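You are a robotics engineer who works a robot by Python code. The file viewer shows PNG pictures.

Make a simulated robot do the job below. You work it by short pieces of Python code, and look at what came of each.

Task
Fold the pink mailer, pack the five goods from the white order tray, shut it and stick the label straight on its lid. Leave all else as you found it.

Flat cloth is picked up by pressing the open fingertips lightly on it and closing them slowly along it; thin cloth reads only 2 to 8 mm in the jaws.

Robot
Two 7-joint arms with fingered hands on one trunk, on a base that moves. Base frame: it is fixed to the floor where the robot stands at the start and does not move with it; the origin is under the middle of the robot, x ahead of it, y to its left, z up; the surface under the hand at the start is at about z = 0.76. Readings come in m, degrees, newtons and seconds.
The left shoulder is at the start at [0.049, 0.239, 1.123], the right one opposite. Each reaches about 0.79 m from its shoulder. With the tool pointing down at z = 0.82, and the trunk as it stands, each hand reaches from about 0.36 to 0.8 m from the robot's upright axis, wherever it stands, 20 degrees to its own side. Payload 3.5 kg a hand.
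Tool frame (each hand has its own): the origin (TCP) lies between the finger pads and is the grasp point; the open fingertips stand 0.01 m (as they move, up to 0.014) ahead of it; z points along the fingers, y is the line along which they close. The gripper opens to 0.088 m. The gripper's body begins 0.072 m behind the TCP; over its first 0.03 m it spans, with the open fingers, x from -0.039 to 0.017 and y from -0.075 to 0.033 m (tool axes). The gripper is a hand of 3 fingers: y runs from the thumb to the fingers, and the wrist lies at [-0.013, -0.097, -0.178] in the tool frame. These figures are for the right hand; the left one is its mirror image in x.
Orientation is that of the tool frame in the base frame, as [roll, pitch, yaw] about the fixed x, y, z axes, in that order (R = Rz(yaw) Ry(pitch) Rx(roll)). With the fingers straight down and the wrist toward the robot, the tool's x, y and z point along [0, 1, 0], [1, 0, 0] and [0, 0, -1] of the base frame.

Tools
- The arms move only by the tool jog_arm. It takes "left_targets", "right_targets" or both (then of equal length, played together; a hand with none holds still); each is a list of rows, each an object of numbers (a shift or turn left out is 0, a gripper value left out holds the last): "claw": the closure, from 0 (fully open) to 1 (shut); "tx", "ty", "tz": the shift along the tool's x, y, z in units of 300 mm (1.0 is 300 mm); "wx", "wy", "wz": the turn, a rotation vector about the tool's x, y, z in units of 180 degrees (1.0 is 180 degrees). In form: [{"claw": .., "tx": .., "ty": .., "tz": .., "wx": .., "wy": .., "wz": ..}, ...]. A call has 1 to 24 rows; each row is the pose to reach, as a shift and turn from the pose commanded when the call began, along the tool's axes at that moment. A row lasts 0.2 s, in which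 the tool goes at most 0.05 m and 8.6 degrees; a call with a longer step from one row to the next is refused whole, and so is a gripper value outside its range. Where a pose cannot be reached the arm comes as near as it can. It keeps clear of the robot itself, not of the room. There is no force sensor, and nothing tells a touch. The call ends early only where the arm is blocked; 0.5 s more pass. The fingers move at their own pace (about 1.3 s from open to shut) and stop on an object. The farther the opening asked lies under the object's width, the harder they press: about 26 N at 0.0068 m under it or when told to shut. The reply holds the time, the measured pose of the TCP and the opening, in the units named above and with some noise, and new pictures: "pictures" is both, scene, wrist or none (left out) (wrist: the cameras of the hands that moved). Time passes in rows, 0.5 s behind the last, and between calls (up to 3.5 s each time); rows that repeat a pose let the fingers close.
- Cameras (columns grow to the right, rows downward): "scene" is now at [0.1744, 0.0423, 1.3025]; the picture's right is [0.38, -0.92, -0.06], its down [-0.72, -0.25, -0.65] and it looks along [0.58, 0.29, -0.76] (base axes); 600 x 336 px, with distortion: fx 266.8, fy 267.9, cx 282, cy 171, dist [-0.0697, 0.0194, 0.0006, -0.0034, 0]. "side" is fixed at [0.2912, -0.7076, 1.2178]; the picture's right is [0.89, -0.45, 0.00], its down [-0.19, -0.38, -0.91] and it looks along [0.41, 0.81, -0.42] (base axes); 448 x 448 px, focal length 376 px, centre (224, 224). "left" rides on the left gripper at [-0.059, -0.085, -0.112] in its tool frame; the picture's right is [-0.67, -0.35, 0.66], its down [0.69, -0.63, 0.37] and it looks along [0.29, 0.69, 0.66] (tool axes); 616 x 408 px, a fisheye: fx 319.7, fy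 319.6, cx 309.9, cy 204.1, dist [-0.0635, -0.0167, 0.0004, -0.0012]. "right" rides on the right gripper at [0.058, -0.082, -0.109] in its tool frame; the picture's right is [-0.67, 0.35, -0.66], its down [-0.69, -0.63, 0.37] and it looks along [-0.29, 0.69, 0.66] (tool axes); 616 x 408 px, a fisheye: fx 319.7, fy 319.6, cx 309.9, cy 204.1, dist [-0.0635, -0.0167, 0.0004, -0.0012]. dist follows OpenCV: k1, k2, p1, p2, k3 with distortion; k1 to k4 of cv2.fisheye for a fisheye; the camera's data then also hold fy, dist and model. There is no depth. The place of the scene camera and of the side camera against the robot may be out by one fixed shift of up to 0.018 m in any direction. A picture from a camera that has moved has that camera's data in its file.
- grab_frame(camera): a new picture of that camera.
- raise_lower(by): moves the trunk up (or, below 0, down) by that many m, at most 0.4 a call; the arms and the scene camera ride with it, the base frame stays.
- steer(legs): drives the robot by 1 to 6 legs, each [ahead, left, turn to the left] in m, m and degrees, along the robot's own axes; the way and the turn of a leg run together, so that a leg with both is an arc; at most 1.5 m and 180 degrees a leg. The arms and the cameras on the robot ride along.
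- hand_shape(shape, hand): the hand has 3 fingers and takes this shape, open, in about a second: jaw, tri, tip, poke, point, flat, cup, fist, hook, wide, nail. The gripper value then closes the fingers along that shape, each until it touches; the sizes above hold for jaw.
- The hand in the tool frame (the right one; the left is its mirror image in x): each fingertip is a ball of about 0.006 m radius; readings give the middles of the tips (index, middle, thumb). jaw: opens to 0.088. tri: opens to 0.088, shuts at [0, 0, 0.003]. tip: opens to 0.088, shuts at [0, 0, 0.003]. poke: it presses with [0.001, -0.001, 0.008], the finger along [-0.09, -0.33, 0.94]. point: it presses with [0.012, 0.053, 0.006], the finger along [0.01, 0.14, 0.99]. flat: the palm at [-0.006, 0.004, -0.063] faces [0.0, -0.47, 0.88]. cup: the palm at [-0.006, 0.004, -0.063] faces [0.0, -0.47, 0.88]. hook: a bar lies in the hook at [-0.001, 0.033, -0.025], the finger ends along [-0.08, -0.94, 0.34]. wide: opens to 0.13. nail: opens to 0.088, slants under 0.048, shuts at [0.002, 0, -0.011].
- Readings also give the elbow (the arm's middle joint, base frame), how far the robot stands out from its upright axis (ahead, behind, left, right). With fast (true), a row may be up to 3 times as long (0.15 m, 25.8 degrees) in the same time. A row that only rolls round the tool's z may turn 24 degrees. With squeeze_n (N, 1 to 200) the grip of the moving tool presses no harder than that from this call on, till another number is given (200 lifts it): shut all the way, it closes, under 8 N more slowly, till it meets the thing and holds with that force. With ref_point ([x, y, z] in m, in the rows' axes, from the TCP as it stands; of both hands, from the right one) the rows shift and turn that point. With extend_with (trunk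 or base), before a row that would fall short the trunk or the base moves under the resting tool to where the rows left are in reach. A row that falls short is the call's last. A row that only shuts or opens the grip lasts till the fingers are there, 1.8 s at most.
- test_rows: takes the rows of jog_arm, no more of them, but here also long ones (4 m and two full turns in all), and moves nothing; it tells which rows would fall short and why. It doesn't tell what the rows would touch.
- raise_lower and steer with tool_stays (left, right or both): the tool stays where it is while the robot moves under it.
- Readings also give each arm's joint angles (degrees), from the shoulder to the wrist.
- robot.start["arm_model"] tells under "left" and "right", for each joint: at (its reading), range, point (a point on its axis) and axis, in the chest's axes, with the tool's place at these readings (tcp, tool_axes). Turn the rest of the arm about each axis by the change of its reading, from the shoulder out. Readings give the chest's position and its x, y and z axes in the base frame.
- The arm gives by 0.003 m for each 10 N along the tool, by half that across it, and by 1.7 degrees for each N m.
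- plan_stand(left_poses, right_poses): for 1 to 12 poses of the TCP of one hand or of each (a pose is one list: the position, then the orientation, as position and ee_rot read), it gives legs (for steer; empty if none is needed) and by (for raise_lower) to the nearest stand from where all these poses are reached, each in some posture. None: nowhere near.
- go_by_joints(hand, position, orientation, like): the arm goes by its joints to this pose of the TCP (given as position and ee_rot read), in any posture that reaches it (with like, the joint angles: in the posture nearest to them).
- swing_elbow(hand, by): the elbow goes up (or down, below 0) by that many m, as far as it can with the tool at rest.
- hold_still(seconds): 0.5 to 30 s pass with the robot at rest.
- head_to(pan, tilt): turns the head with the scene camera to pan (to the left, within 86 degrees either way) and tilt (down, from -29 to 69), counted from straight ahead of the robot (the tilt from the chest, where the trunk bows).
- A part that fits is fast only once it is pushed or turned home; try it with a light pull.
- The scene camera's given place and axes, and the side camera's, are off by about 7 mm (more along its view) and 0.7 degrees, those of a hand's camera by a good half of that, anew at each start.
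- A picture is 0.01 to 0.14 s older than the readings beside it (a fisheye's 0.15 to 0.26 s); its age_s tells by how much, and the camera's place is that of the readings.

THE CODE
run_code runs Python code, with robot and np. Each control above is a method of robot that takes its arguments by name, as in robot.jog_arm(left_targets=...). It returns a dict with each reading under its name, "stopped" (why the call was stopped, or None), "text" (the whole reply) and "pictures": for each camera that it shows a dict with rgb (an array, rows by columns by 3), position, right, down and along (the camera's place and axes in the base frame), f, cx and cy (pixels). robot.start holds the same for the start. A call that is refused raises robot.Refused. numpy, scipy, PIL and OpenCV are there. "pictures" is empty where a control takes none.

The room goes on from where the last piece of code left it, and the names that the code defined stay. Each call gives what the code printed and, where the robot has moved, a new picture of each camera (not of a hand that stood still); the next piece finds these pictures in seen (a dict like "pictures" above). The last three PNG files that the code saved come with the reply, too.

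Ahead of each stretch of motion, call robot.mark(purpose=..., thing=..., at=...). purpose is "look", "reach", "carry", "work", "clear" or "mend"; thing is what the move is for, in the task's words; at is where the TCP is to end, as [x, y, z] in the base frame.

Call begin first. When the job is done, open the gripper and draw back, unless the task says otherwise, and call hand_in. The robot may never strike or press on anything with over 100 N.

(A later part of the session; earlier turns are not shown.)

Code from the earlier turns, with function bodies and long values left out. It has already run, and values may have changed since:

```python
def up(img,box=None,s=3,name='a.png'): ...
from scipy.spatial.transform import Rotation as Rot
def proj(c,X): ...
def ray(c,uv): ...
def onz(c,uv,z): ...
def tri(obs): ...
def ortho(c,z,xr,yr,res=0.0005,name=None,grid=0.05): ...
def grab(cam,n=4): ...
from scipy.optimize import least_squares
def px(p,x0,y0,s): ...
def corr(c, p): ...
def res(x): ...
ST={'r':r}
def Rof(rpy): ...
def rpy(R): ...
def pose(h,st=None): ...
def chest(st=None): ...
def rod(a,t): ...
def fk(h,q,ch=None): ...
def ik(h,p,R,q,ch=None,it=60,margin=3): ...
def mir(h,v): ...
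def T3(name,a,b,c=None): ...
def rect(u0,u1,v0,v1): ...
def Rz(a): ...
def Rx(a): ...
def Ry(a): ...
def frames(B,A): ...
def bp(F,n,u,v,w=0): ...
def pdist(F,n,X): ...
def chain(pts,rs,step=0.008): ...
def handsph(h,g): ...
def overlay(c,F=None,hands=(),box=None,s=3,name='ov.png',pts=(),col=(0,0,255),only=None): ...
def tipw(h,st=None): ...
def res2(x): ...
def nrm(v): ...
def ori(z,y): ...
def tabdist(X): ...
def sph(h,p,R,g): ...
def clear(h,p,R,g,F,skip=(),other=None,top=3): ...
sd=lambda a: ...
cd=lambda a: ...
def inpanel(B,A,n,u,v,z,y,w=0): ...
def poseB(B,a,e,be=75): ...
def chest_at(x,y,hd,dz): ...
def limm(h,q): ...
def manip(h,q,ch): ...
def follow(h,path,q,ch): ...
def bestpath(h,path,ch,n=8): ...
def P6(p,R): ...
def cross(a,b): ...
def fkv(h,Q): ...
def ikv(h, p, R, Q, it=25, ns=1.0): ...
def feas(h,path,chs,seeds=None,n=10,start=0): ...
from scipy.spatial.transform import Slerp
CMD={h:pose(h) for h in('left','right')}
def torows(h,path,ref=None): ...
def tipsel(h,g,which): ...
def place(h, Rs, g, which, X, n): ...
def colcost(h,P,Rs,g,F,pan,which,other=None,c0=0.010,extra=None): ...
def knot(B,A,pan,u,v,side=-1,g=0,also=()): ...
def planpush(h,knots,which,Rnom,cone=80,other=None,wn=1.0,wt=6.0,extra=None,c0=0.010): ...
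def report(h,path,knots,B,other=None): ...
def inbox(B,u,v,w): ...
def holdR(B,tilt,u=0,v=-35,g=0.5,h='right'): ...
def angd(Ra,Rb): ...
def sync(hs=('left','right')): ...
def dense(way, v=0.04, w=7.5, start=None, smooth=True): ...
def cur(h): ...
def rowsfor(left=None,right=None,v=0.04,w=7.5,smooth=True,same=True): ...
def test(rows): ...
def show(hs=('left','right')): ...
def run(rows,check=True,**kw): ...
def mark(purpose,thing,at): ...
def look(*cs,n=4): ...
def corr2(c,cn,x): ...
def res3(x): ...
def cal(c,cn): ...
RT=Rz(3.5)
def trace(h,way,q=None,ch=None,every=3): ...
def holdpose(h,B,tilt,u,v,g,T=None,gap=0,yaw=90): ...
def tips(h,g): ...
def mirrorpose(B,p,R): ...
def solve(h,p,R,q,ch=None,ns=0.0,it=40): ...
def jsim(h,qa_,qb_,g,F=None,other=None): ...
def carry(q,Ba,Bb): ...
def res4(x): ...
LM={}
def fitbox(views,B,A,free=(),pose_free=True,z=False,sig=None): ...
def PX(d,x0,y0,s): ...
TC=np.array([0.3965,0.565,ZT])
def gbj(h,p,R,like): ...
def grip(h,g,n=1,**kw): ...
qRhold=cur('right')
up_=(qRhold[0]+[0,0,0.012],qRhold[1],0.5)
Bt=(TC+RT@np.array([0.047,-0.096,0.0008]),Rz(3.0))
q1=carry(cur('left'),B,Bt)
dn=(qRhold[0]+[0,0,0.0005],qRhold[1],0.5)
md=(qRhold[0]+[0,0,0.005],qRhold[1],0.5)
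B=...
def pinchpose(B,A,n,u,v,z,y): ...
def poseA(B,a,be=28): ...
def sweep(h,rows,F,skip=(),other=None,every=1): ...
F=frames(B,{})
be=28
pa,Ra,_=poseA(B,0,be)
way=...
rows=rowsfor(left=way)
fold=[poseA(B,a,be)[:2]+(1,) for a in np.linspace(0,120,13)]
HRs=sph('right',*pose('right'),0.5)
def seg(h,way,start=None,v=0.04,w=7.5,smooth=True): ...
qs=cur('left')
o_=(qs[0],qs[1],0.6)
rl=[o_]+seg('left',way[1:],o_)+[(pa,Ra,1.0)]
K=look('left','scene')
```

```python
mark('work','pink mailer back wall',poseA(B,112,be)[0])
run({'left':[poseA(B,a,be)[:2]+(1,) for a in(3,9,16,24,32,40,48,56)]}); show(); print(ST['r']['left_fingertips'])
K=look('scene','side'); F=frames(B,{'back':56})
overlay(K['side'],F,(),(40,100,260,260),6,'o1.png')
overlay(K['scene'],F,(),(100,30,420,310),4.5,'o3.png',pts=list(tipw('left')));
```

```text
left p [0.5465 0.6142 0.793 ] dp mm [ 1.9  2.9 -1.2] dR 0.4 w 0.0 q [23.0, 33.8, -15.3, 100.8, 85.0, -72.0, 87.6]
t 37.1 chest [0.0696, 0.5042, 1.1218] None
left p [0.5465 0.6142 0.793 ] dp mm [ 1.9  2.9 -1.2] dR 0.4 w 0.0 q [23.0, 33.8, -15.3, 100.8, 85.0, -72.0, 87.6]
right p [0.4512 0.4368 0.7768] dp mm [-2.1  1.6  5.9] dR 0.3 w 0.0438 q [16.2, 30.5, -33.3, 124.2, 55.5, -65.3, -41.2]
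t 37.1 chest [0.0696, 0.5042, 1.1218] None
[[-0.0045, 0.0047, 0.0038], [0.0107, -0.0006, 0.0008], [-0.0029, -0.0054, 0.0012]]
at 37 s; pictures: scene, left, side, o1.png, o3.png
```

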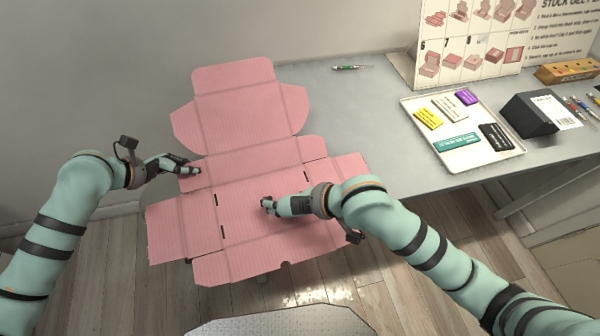

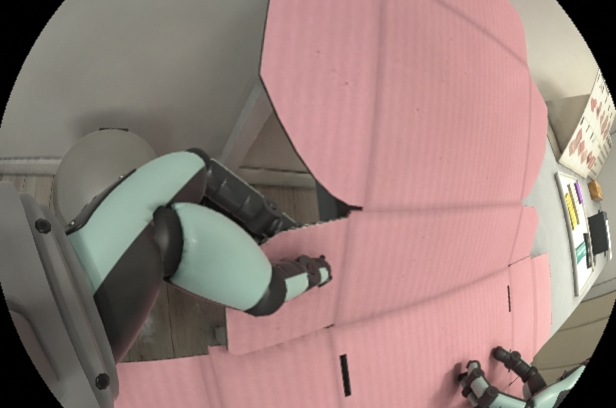

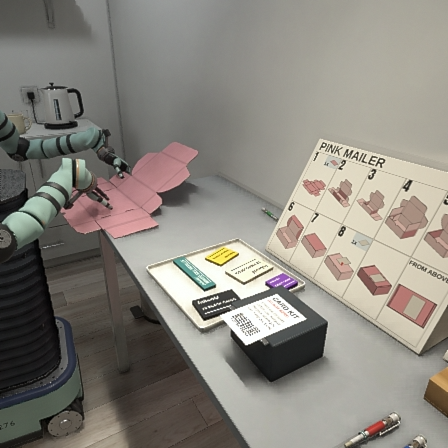

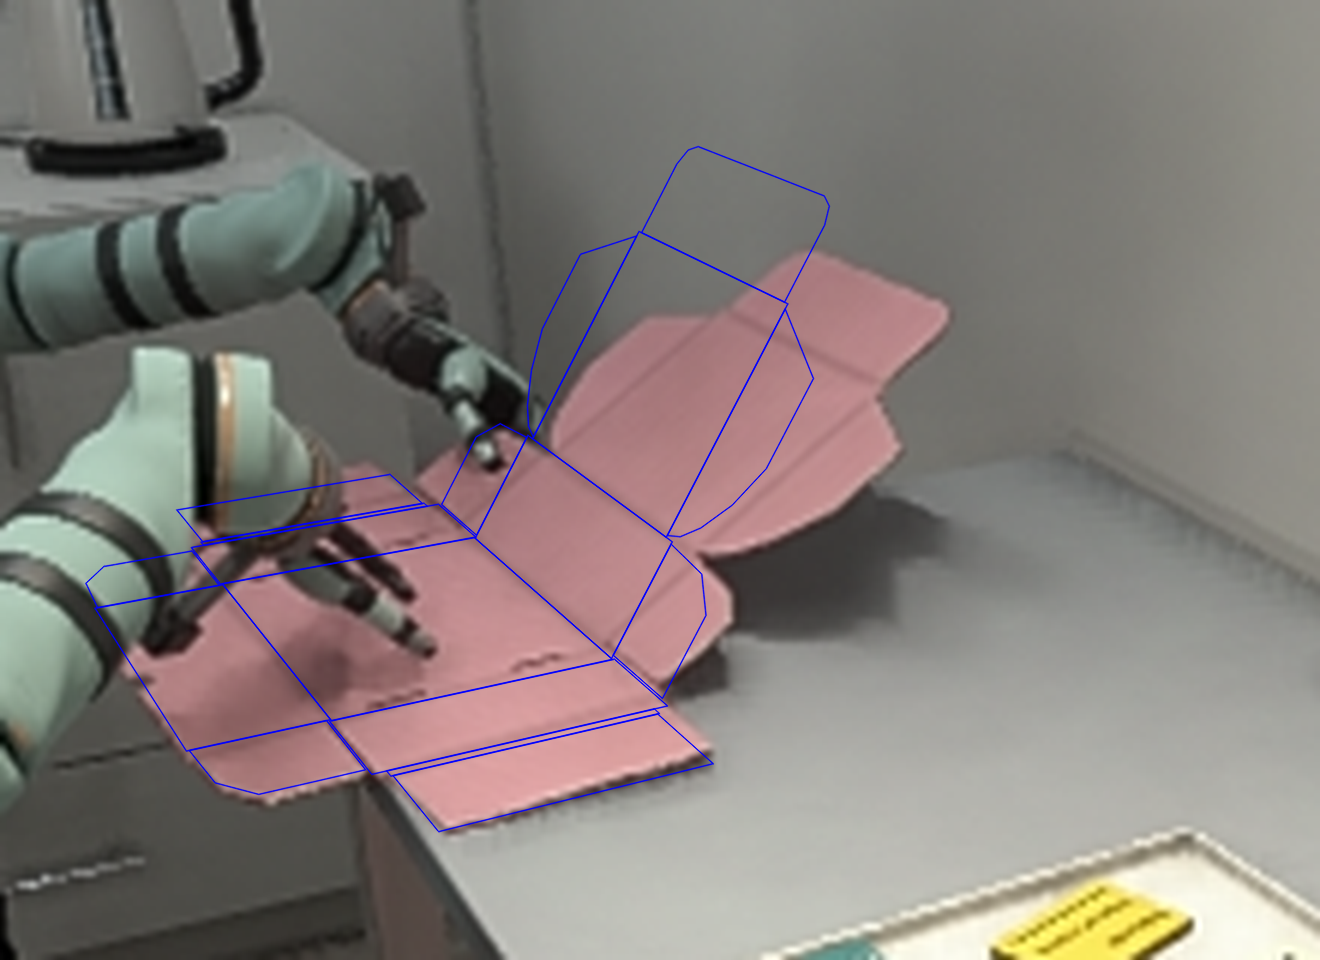

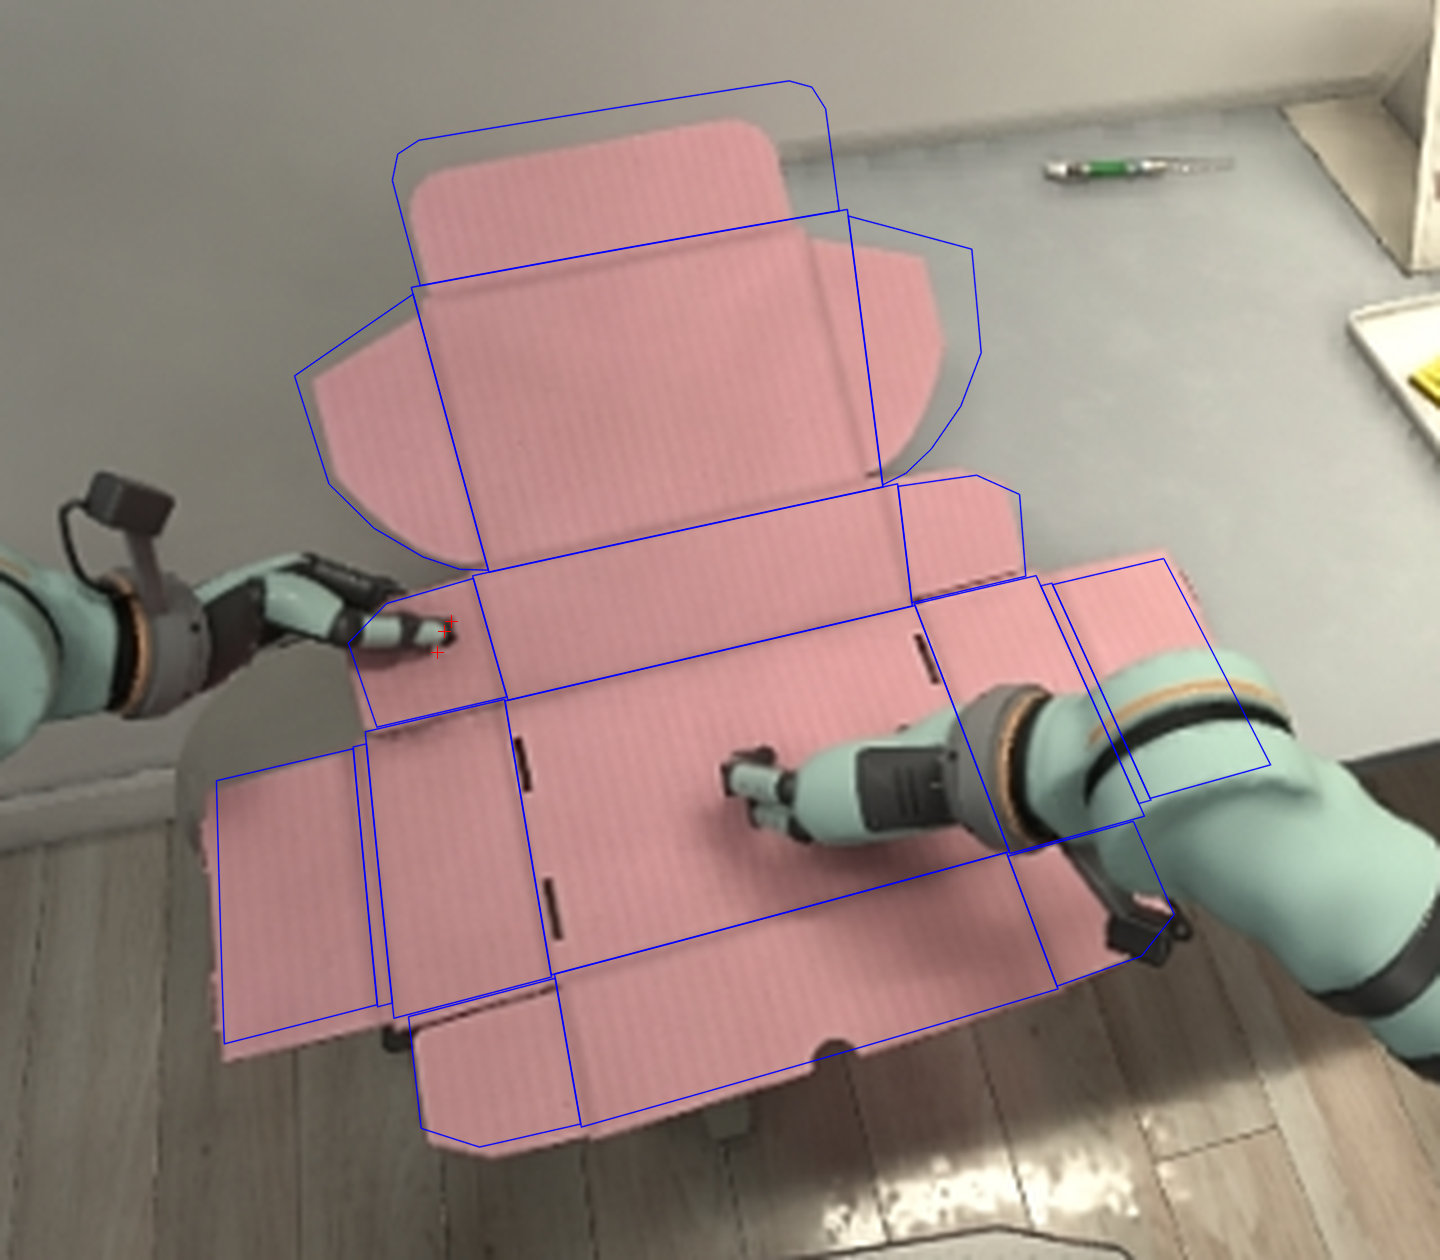

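```python
def fitbox(views,B,A,free=(),dof=(0,1,5),quiet=False):
    dof=list(dof); nd=len(dof)
    def un(x):
        d=np.zeros(6); d[dof]=x[:nd]
        Bn=(B[0]+d[:3],Rz(d[5]*100)@B[1]@Rx(d[3]*100)@Ry(d[4]*100)); An=dict(A)
        for i,n in enumerate(free): An[n]=A.get(n,0)+x[nd+i]*100
        return Bn,An
    def f(x):
        F=frames(*un(x)); r=list(x*1e-2)
        for c,o in views:
            for k,uv in o.items(): r+=list(proj(c,bp(F,*(LM[k] if isinstance(k,str) else k)))[0]-uv)
        return np.array(r)
    s=least_squares(f,np.zeros(nd+len(free)),x_scale=0.01,loss='soft_l1'); Bn,An=un(s.x)
    print('box',np.round(Bn[0],4),'rpy',np.round(rpy(Bn[1]),1),{k:round(float(v),1) for k,v in An.items()},'res',np.round(np.hypot(*s.fun[nd+len(free):].reshape(-1,2).T),1))
    return Bn,An
B1,A1=fitbox([(K['scene'],PX(dict(BBL=(500,705),BFL=(560,988),BBR=(912,600),HL=(487,567),HR=(866,476),IBL=(208,783),IFL=(223,1061),IBR=(1166,549),FTL=(590,1140),EFL=(430,1143),DFL=(313,381),DFR=(922,257),LR=(805,230),LL=(420,305),EBR=(1008,488)),100,30,4.5)),
 (K['side'],PX(dict(DFR=(902,447),LR=(880,390),HR=(697,553),EBR=(735,615),IBR=(712,750),IFR=(443,830),EFR=(268,803),BBR=(610,645),DFL=(645,318),IBL=(385,465)),40,100,6))],B,{'back':35},free=('back','lid','oL','oR','front'),dof=range(6))
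F=frames(B1,A1); print((tipw('left')-F['back'][0])@F['back'][1]*1000)
```

```text
box [0.4576 0.4737 0.7628] rpy [-0.4 -3.   7. ] {'back': 31.6, 'lid': -2.8, 'oL': 2.2, 'oR': 0.3, 'front': -0.2} res [0.3 0.9 0.5 0.9 0.9 1.1 0.7 0.5 0.4 0.  0.2 0.3 0.6 0.7 1.  0.3 0.6 0.1
 1.4 0.5 0.1 0.8 0.6 1.3 1.6]
[[1.18740246e+02 1.22902437e+02 1.18439585e-01]
 [1.05821481e+02 1.32951300e+02 6.24279150e-01]
 [1.14902170e+02 1.26022422e+02 9.43857169e+00]]
at 37 s; pictures: none, as the robot has not moved
```

```python
mark('mend','pink mailer back wall',CMD['left'][0])
grip('left',0.25); show()
K=look('scene','side','left'); F=frames(B,{'back':10})
overlay(K['side'],F,(),(40,100,260,260),6,'o1.png')
overlay(K['scene'],F,(),(100,30,420,310),4.5,'o3.png',pts=list(tipw('left')));
```

```text
left p [0.5454 0.6115 0.7944] dp mm [0.8 0.2 0.2] dR 0.1 w 0.0683 q [23.0, 33.6, -15.3, 100.8, 85.4, -72.0, 87.5]
t 39.3 chest [0.0697, 0.503, 1.1216] None
left p [0.5454 0.6115 0.7944] dp mm [0.8 0.2 0.2] dR 0.1 w 0.0683 q [23.0, 33.6, -15.3, 100.8, 85.4, -72.0, 87.5]
right p [0.4533 0.4355 0.7743] dp mm [-0.   0.3  3.4] dR 0.3 w 0.0452 q [16.1, 30.3, -33.3, 123.9, 55.2, -65.2, -41.4]
t 39.3 chest [0.0697, 0.503, 1.1216] None
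at 39 s; pictures: scene, left, side, o1.png, o3.png
```

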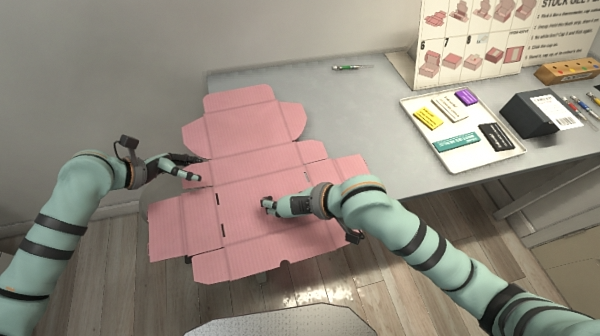

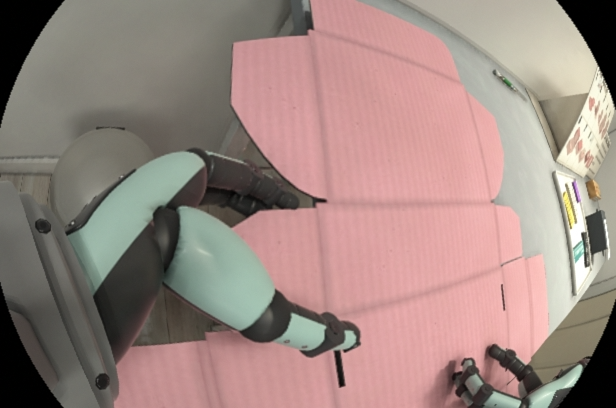

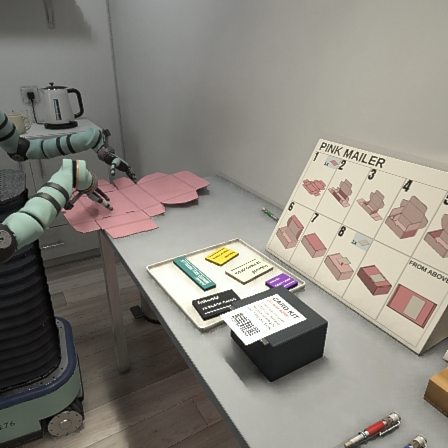

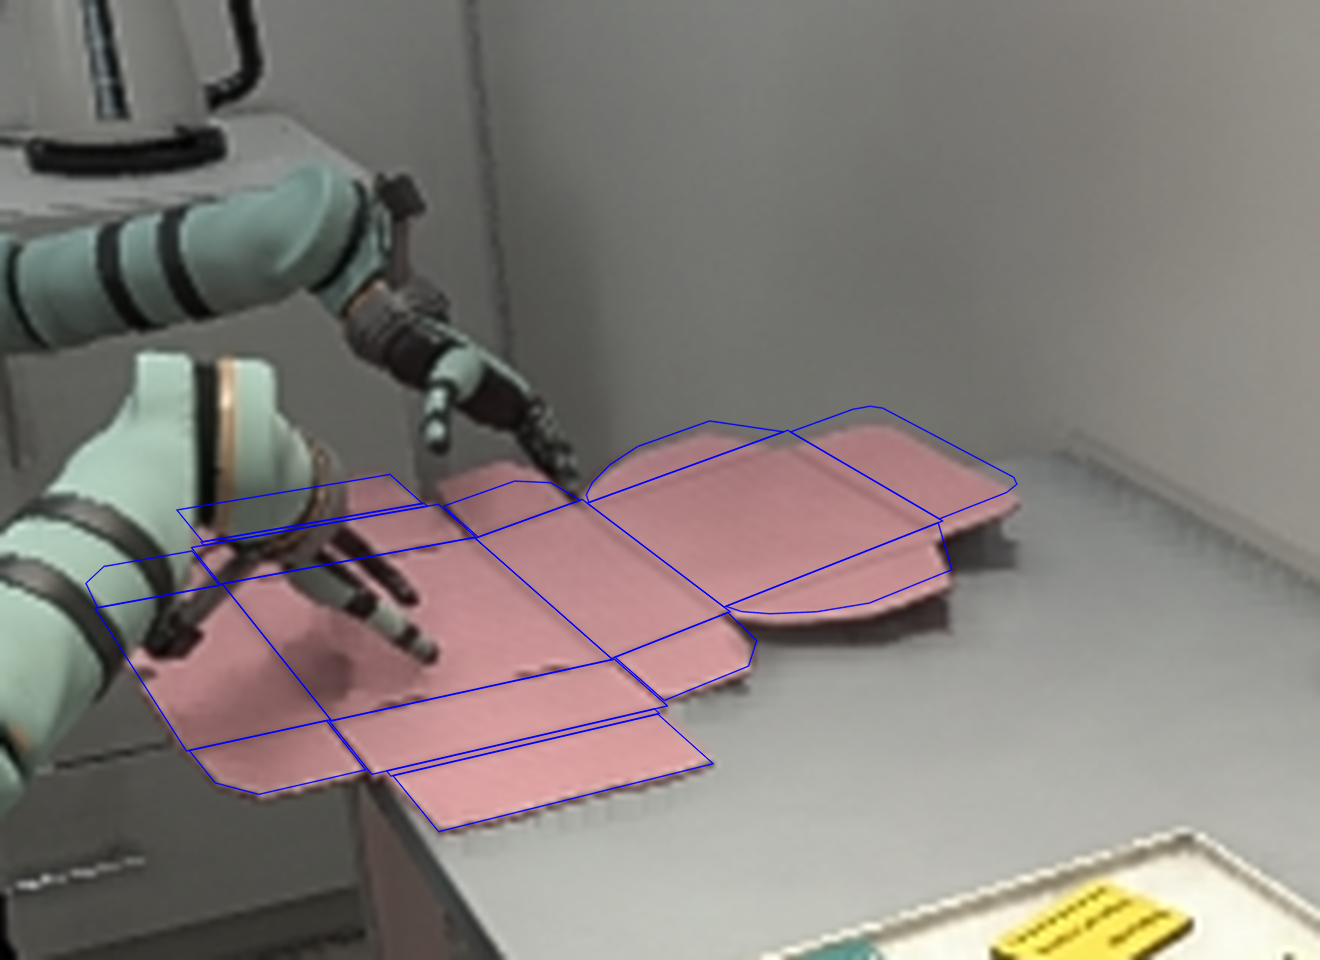

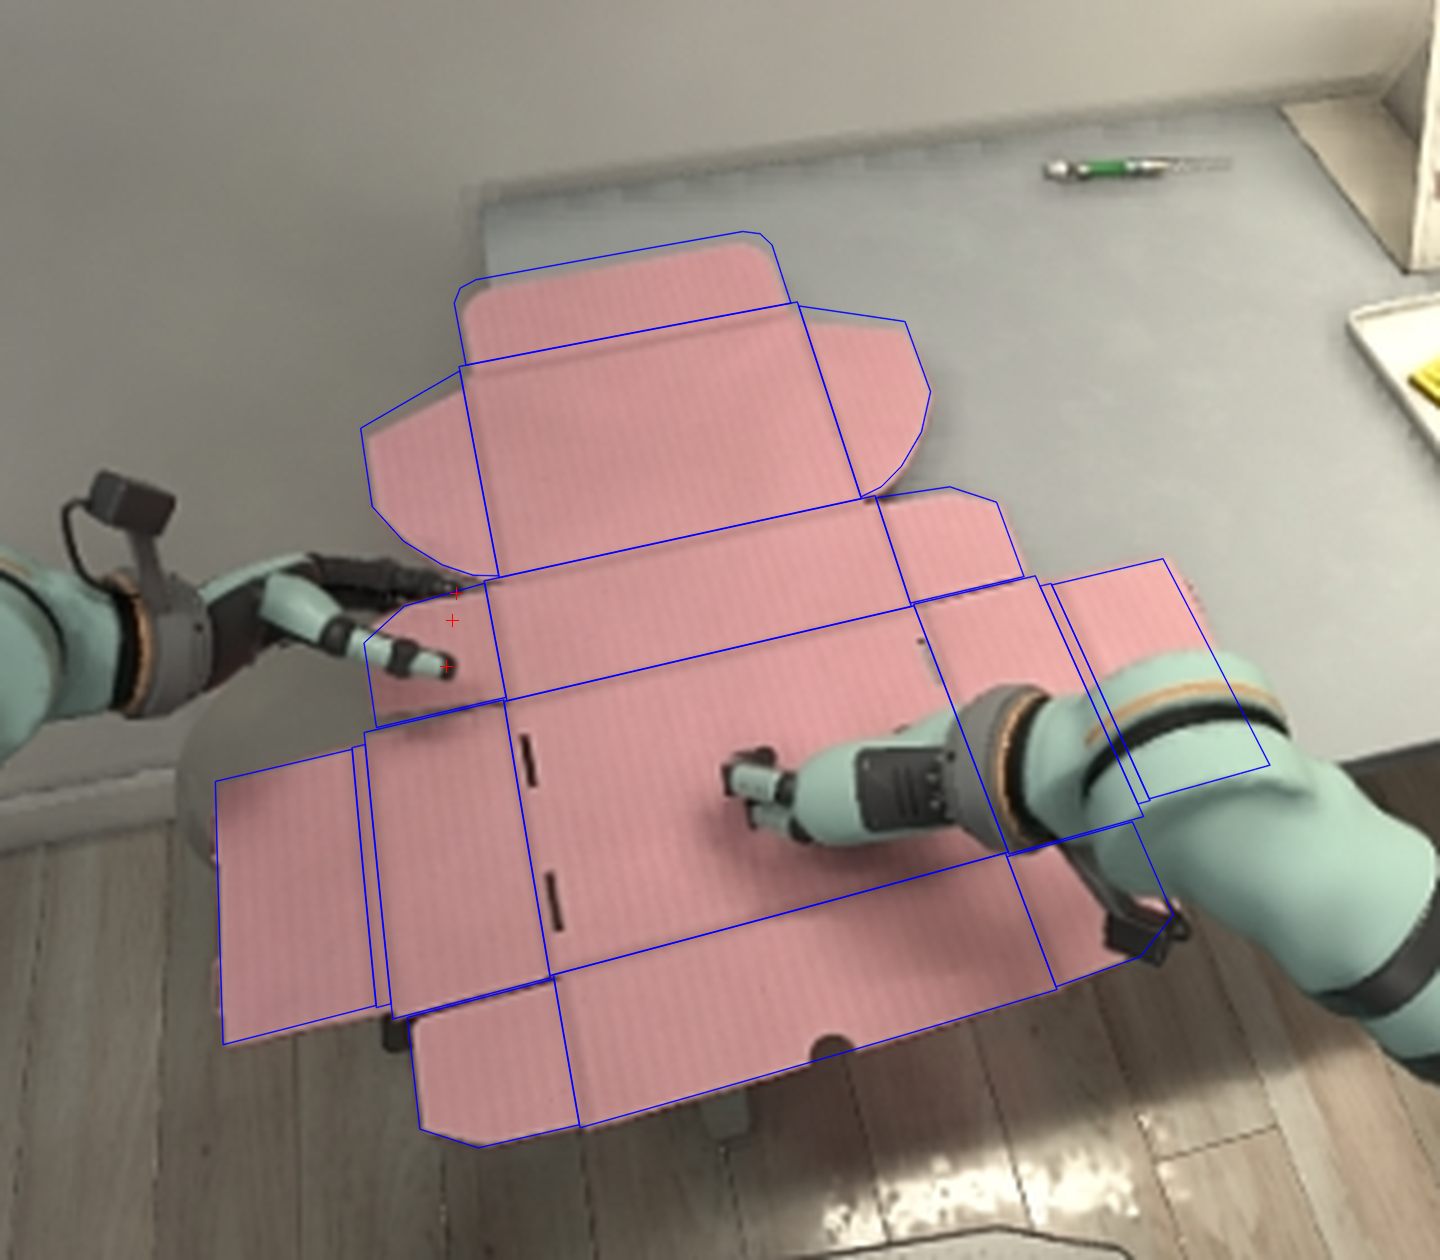

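```python
B,A=fitbox([(K['scene'],PX(dict(BBL=(507,700),BFL=(556,978),BBR=(913,605),HL=(495,578),HR=(864,500),IBL=(215,783),IFL=(222,1044),IBR=(1163,558),FTL=(585,1128),EFL=(420,1130),DFL=(366,438),DFR=(906,332),LR=(800,318),LL=(465,385),EBR=(997,503),EBL=(362,645)),100,30,4.5)),
 (K['side'],PX(dict(DFR=(951,582),LR=(937,535),HR=(724,612),EBR=(750,668),IBR=(712,763),IFR=(441,830),EFR=(262,797),BBR=(612,660),DFL=(710,437),IBL=(388,476),EBL=(508,462)),40,100,6))],B,{'back':10},free=('back','lid','ebL'))
TRh=np.array([[0.0043,0.0278,0.0029],[-0.0094,0.0278,0.0031],[-0.0001,-0.0286,0.0021]])
qh=holdpose('right',B,42,-3,35,0.5,TRh,-0.001); print(qh[0],qRhold[0])
HRs=sph('right',*qh)
for a in(115,122,130): print(a,clear('right',*qh,frames(B,{'back':a,'lid':3}),skip=('base','table'),top=2))
def shaft(h,p,R,g,k):
    X,rr,lab=sph(h,p,R,g); T=tips(h,g)@R.T+p; dt=np.linalg.norm(X[:,None]-T[None],axis=2).min(1); sel=dt>0.014
    return min((round(float((pdist(k['F'],n,X[sel])-rr[sel]).min()*1000),1),n) for n in k['pan'])
def report(h,path,knots,B,other=None):
    for (p,R,g),k in zip(path,knots):
        print(np.round((p-B[0])@B[1]*1000),'z',np.round(R[:,2]@B[1],2),'y',np.round(R[:,1]@B[1],2),'g%.2f'%g,shaft(h,p,R,g,k),clear(h,p,R,g,k['F'],skip=k['pan'],other=other,top=2))
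angs=np.linspace(12,124,8)
for g_,pan,u_,v_ in((0.6,'lid',154,88),(0.3,'lid',154,88)):
    kA=[knot(B,{'back':a,'lid':2,'ebL':10},pan,u_,v_,g=g_,also=('dL','back')) for a in angs]
    Rn=[frames(B,{'back':a*0.85})['back'][1]@ori((-0.1,-1,0.1),(0,0,-1)) for a in angs]
    pA=planpush('left',kA,'fing',Rn,other=HRs,wn=2,cone=55,c0=0.008); report('left',pA,kA,B,HRs)
    sc,QS,E=feas('left',[q[:2] for q in pA],[chest()],seeds=np.array([ST['r']['left_joint angles']])); print(sc,np.round(E.ravel()))
```

```text
box [0.4598 0.473  0.7613] rpy [0.  0.  6.2] {'back': 9.6, 'lid': -4.2, 'ebL': 8.3} res [0.8 0.9 0.5 0.7 0.2 0.3 1.  0.2 0.6 0.3 0.1 0.7 1.  0.9 0.3 1.7 0.7 1.1
 0.5 0.2 0.4 0.5 0.4 0.1 0.5 0.2 1. ]
[0.45310692 0.50750646 0.77038198] [0.45333498 0.43522194 0.77038044]
115 [(31.0, 'front', 'cam'), (38.1, 'oL', 'mid')]
122 [(21.2, 'tuck', 'wr'), (22.4, 'lid', 'flg')]
130 [(-10.6, 'tuck', 'wr'), (-2.9, 'lid', 'wr')]
[151.  93.  34.] z [-0.08 -0.99  0.09] y [ 0.21 -0.1  -0.97] g0.60 (4.6, 'dL') [(0.1, 'table', 'mid'), (6.4, 'dL', 'palm')]
[141.  93.  54.] z [-0.1  -0.99  0.08] y [ 0.4  -0.11 -0.91] g0.60 (6.0, 'dL') [(7.9, 'dL', 'palm'), (8.9, 'ebL', 'palm')]
[124.  93.  71.] z [-0.12 -0.99  0.04] y [ 0.59 -0.11 -0.8 ] g0.60 (6.9, 'dL') [(8.1, 'dL', 'palm'), (10.1, 'ebL', 'palm')]
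[104.  93.  84.] z [-0.13 -0.99  0.01] y [ 0.75 -0.11 -0.65] g0.60 (7.7, 'dL') [(8.1, 'dL', 'palm'), (10.7, 'ebL', 'palm')]
[81. 93. 90.] z [-0.11 -0.99 -0.02] y [ 0.88 -0.09 -0.47] g0.60 (8.1, 'dL') [(8.1, 'dL', 'palm'), (10.3, 'ebL', 'palm')]
[56. 93. 91.] z [-0.09 -1.   -0.04] y [ 0.96 -0.08 -0.28] g0.60 (8.5, 'dL') [(8.5, 'dL', 'palm'), (9.9, 'ebL', 'palm')]
[33. 92. 86.] z [-0.06 -1.   -0.04] y [ 0.99 -0.06 -0.12] g0.60 (8.5, 'dL') [(8.5, 'dL', 'palm'), (9.0, 'ebL', 'palm')]
[12. 91. 76.] z [-0.   -1.   -0.04] y [ 1.   -0.    0.01] g0.60 (6.9, 'dL') [(7.2, 'dL', 'palm'), (7.5, 'ebL', 'palm')]
[[30.25471862]] [0. 0. 0. 0. 0. 0. 0. 0.]
[149. 100.  45.] z [-0.12 -0.96  0.24] y [ 0.18 -0.25 -0.95] g0.30 (3.8, 'dL') [(0.4, 'table', 'mid'), (6.3, 'dL', 'palm')]
[136. 100.  65.] z [-0.15 -0.97  0.21] y [ 0.38 -0.25 -0.89] g0.30 (4.9, 'dL') [(7.8, 'dL', 'palm'), (9.9, 'ebL', 'palm')]
[118.  99.  81.] z [-0.18 -0.97  0.17] y [ 0.56 -0.24 -0.79] g0.30 (5.6, 'dL') [(8.0, 'dL', 'palm'), (9.5, 'ebL', 'palm')]
[95. 98. 92.] z [-0.19 -0.98  0.12] y [ 0.73 -0.22 -0.65] g0.30 (6.0, 'dL') [(8.0, 'dL', 'palm'), (8.3, 'ebL', 'palm')]
[71. 98. 97.] z [-0.2  -0.98  0.06] y [ 0.85 -0.21 -0.48] g0.30 (6.8, 'dL') [(7.9, 'dL', 'palm'), (8.4, 'ebL', 'palm')]
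[45. 97. 95.] z [-0.2  -0.98  0.01] y [ 0.93 -0.19 -0.31] g0.30 (7.7, 'dL') [(8.0, 'dL', 'palm'), (8.5, 'ebL', 'palm')]
[21. 97. 88.] z [-0.17 -0.98 -0.03] y [ 0.97 -0.17 -0.15] g0.30 (8.2, 'dL') [(8.2, 'dL', 'palm'), (8.6, 'ebL', 'palm')]
[-0. 96. 77.] z [-0.15 -0.99 -0.05] y [ 0.99 -0.15 -0.04] g0.30 (7.5, 'back') [(8.4, 'dL', 'palm'), (9.1, 'ebL', 'mid')]
[[30.43001326]] [0. 0. 0. 0. 0. 0. 0. 0.]
at 39 s; pictures: none, as the robot has not moved
```

```python
def smoothpath(path):  # light smoothing of orientations
    return path
angs=np.array([10,20,36,52,68,84,98,110,122])
kA=[knot(B,{'back':a,'lid':2 if a>15 else -3,'ebL':9},'lid',154,96 if a<15 else 89,g=0.6,also=('dL','back')) for a in angs]
Rn=[frames(B,{'back':12+(a-12)*0.72})['back'][1]@ori((-0.1,-1,0.05),(0,0,-1)) for a in angs]
pA=planpush('left',kA,'fing',Rn,other=HRs,wn=6,cone=40,c0=0.008); report('left',pA,kA,B,HRs)
F=frames(B,A); e0=(pA[0][0]+[0,0,-0.004],pA[0][1],0.6)
way=[(inbox(B,128,146,27),Slerp([0,1],Rot.from_matrix([CMD['left'][1],e0[1]]))(0.55).as_matrix(),0.35,0.02),(inbox(B,153,135,24),e0[1],0.5,0.02),e0+(0.015,)]
rl=seg('left',way); print(len(rl),sweep('left',{'left':rl},F))
qh=holdpose('right',B,42,-3,35,0.5,TRh,-0.002); c_=cur('right')
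rr_=[(c_[0]+[0,0,0.011],c_[1],0.5)]; rr_+=seg('right',[(qh[0]+[0,0,0.013],qh[1],0.5,0.025)],rr_[0]); rr_+=[(qh[0]+[0,0,0.006],qh[1],0.5),qh]
def both(l,r):
    n=max(len(l),len(r)); return {'left':l+[l[-1]]*(n-len(l)),'right':r+[r[-1]]*(n-len(r))}
rows=both(rl,rr_); print(len(rr_),test(rows))
```

```text
[153. 101.  30.] z [-0.16 -0.98  0.08] y [ 0.12 -0.09 -0.99] g0.60 (4.4, 'dL') [(4.0, 'table', 'mid'), (4.9, 'table', 'idx')]
[147.  94.  44.] z [-0.12 -0.99  0.08] y [ 0.29 -0.11 -0.95] g0.60 (5.8, 'dL') [(7.4, 'dL', 'palm'), (8.1, 'table', 'mid')]
[134.  94.  64.] z [-0.11 -0.99  0.04] y [ 0.48 -0.09 -0.87] g0.60 (6.5, 'dL') [(7.9, 'dL', 'palm'), (10.1, 'ebL', 'palm')]
[116.  93.  79.] z [-0.1  -0.99  0.  ] y [ 0.64 -0.07 -0.76] g0.60 (7.4, 'dL') [(7.9, 'dL', 'palm'), (10.2, 'ebL', 'palm')]
[94. 93. 89.] z [-0.1  -0.99 -0.02] y [ 0.78 -0.07 -0.62] g0.60 (8.1, 'dL') [(8.1, 'dL', 'palm'), (10.5, 'ebL', 'palm')]
[70. 93. 93.] z [-0.09 -0.99 -0.05] y [ 0.88 -0.06 -0.46] g0.60 (8.1, 'dL') [(8.1, 'dL', 'palm'), (10.8, 'ebL', 'palm')]
[49. 93. 92.] z [-0.07 -1.   -0.06] y [ 0.95 -0.05 -0.3 ] g0.60 (8.3, 'dL') [(8.3, 'dL', 'palm'), (10.7, 'ebL', 'palm')]
[31. 92. 86.] z [-0.04 -1.   -0.06] y [ 0.99 -0.03 -0.15] g0.60 (7.9, 'dL') [(8.2, 'dL', 'palm'), (9.4, 'ebL', 'palm')]
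[14. 92. 78.] z [ 0.01 -1.   -0.04] y [ 1.    0.01 -0.03] g0.60 (7.2, 'dL') [(7.5, 'dL', 'palm'), (7.8, 'ebL', 'palm')]
10 [((-3.5, 'ebL', 'idx'), 0), ((2.2, 'table', 'idx'), 9), ((3.3, 'ebL', 'idx'), 1)]
6 every row is in reach
at 39 s; pictures: scene, side
```

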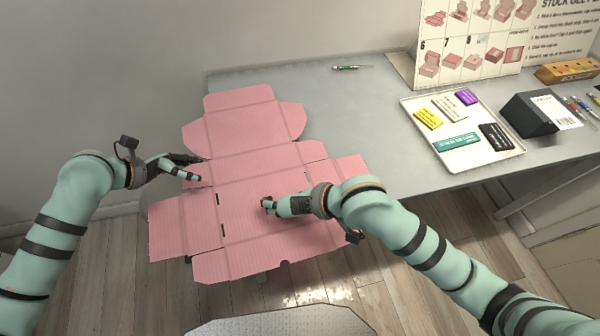

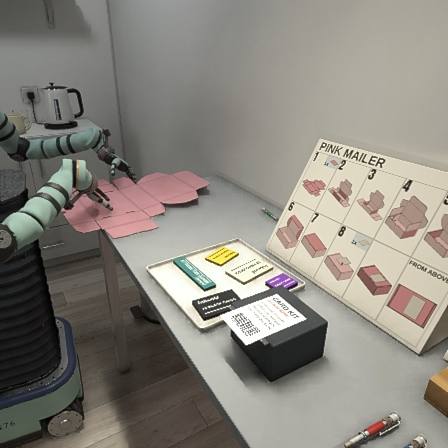

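```python
e0=(inbox(B,154,107,13),pA[0][1],0.6)
way=[(inbox(B,126,146,22),Slerp([0,1],Rot.from_matrix([CMD['left'][1],e0[1]]))(0.45).as_matrix(),0.3,0.02),(inbox(B,154,140,16),e0[1],0.5,0.02),e0+(0.015,)]
rl=seg('left',way); print(len(rl),sweep('left',{'left':rl},F),sweep('left',{'left':rl[3:]},frames(B,{'ebL':8})))
mark('reach','pink mailer back wall',e0[0])
run(both(rl,rr_))
K=look('scene','side','left'); F=frames(B,{'back':5,'lid':-3})
overlay(K['left'],F,(),None,2.4,'o1.png',pts=list(tipw('left')))
overlay(K['side'],F,(),(40,100,260,260),6,'o2.png')
overlay(K['scene'],F,(),(100,30,420,310),4.5,'o3.png',pts=list(tipw('left')));
```

```text
10 [((-0.5, 'ebL', 'idx'), 0), ((7.2, 'table', 'idx'), 9), ((8.8, 'ebL', 'idx'), 1)] [((2.3, 'dL', 'idx'), 6), ((2.9, 'dL', 'idx'), 5), ((3.4, 'dL', 'idx'), 4)]
left p [0.6015 0.5976 0.7744] dp mm [0.  1.7 0.1] dR 0.4 w 0.0344 q [39.8, 29.6, -20.5, 64.8, 118.7, -85.3, 112.9]
right p [0.4541 0.5085 0.7734] dp mm [1. 1. 4.] dR 0.4 w 0.0436 q [18.3, 19.1, -39.6, 118.9, 43.9, -64.3, -42.1]
t 41.8 chest [0.07, 0.5025, 1.1217] None
at 42 s; pictures: scene, right, left, side, o1.png, o2.png, o3.png
```

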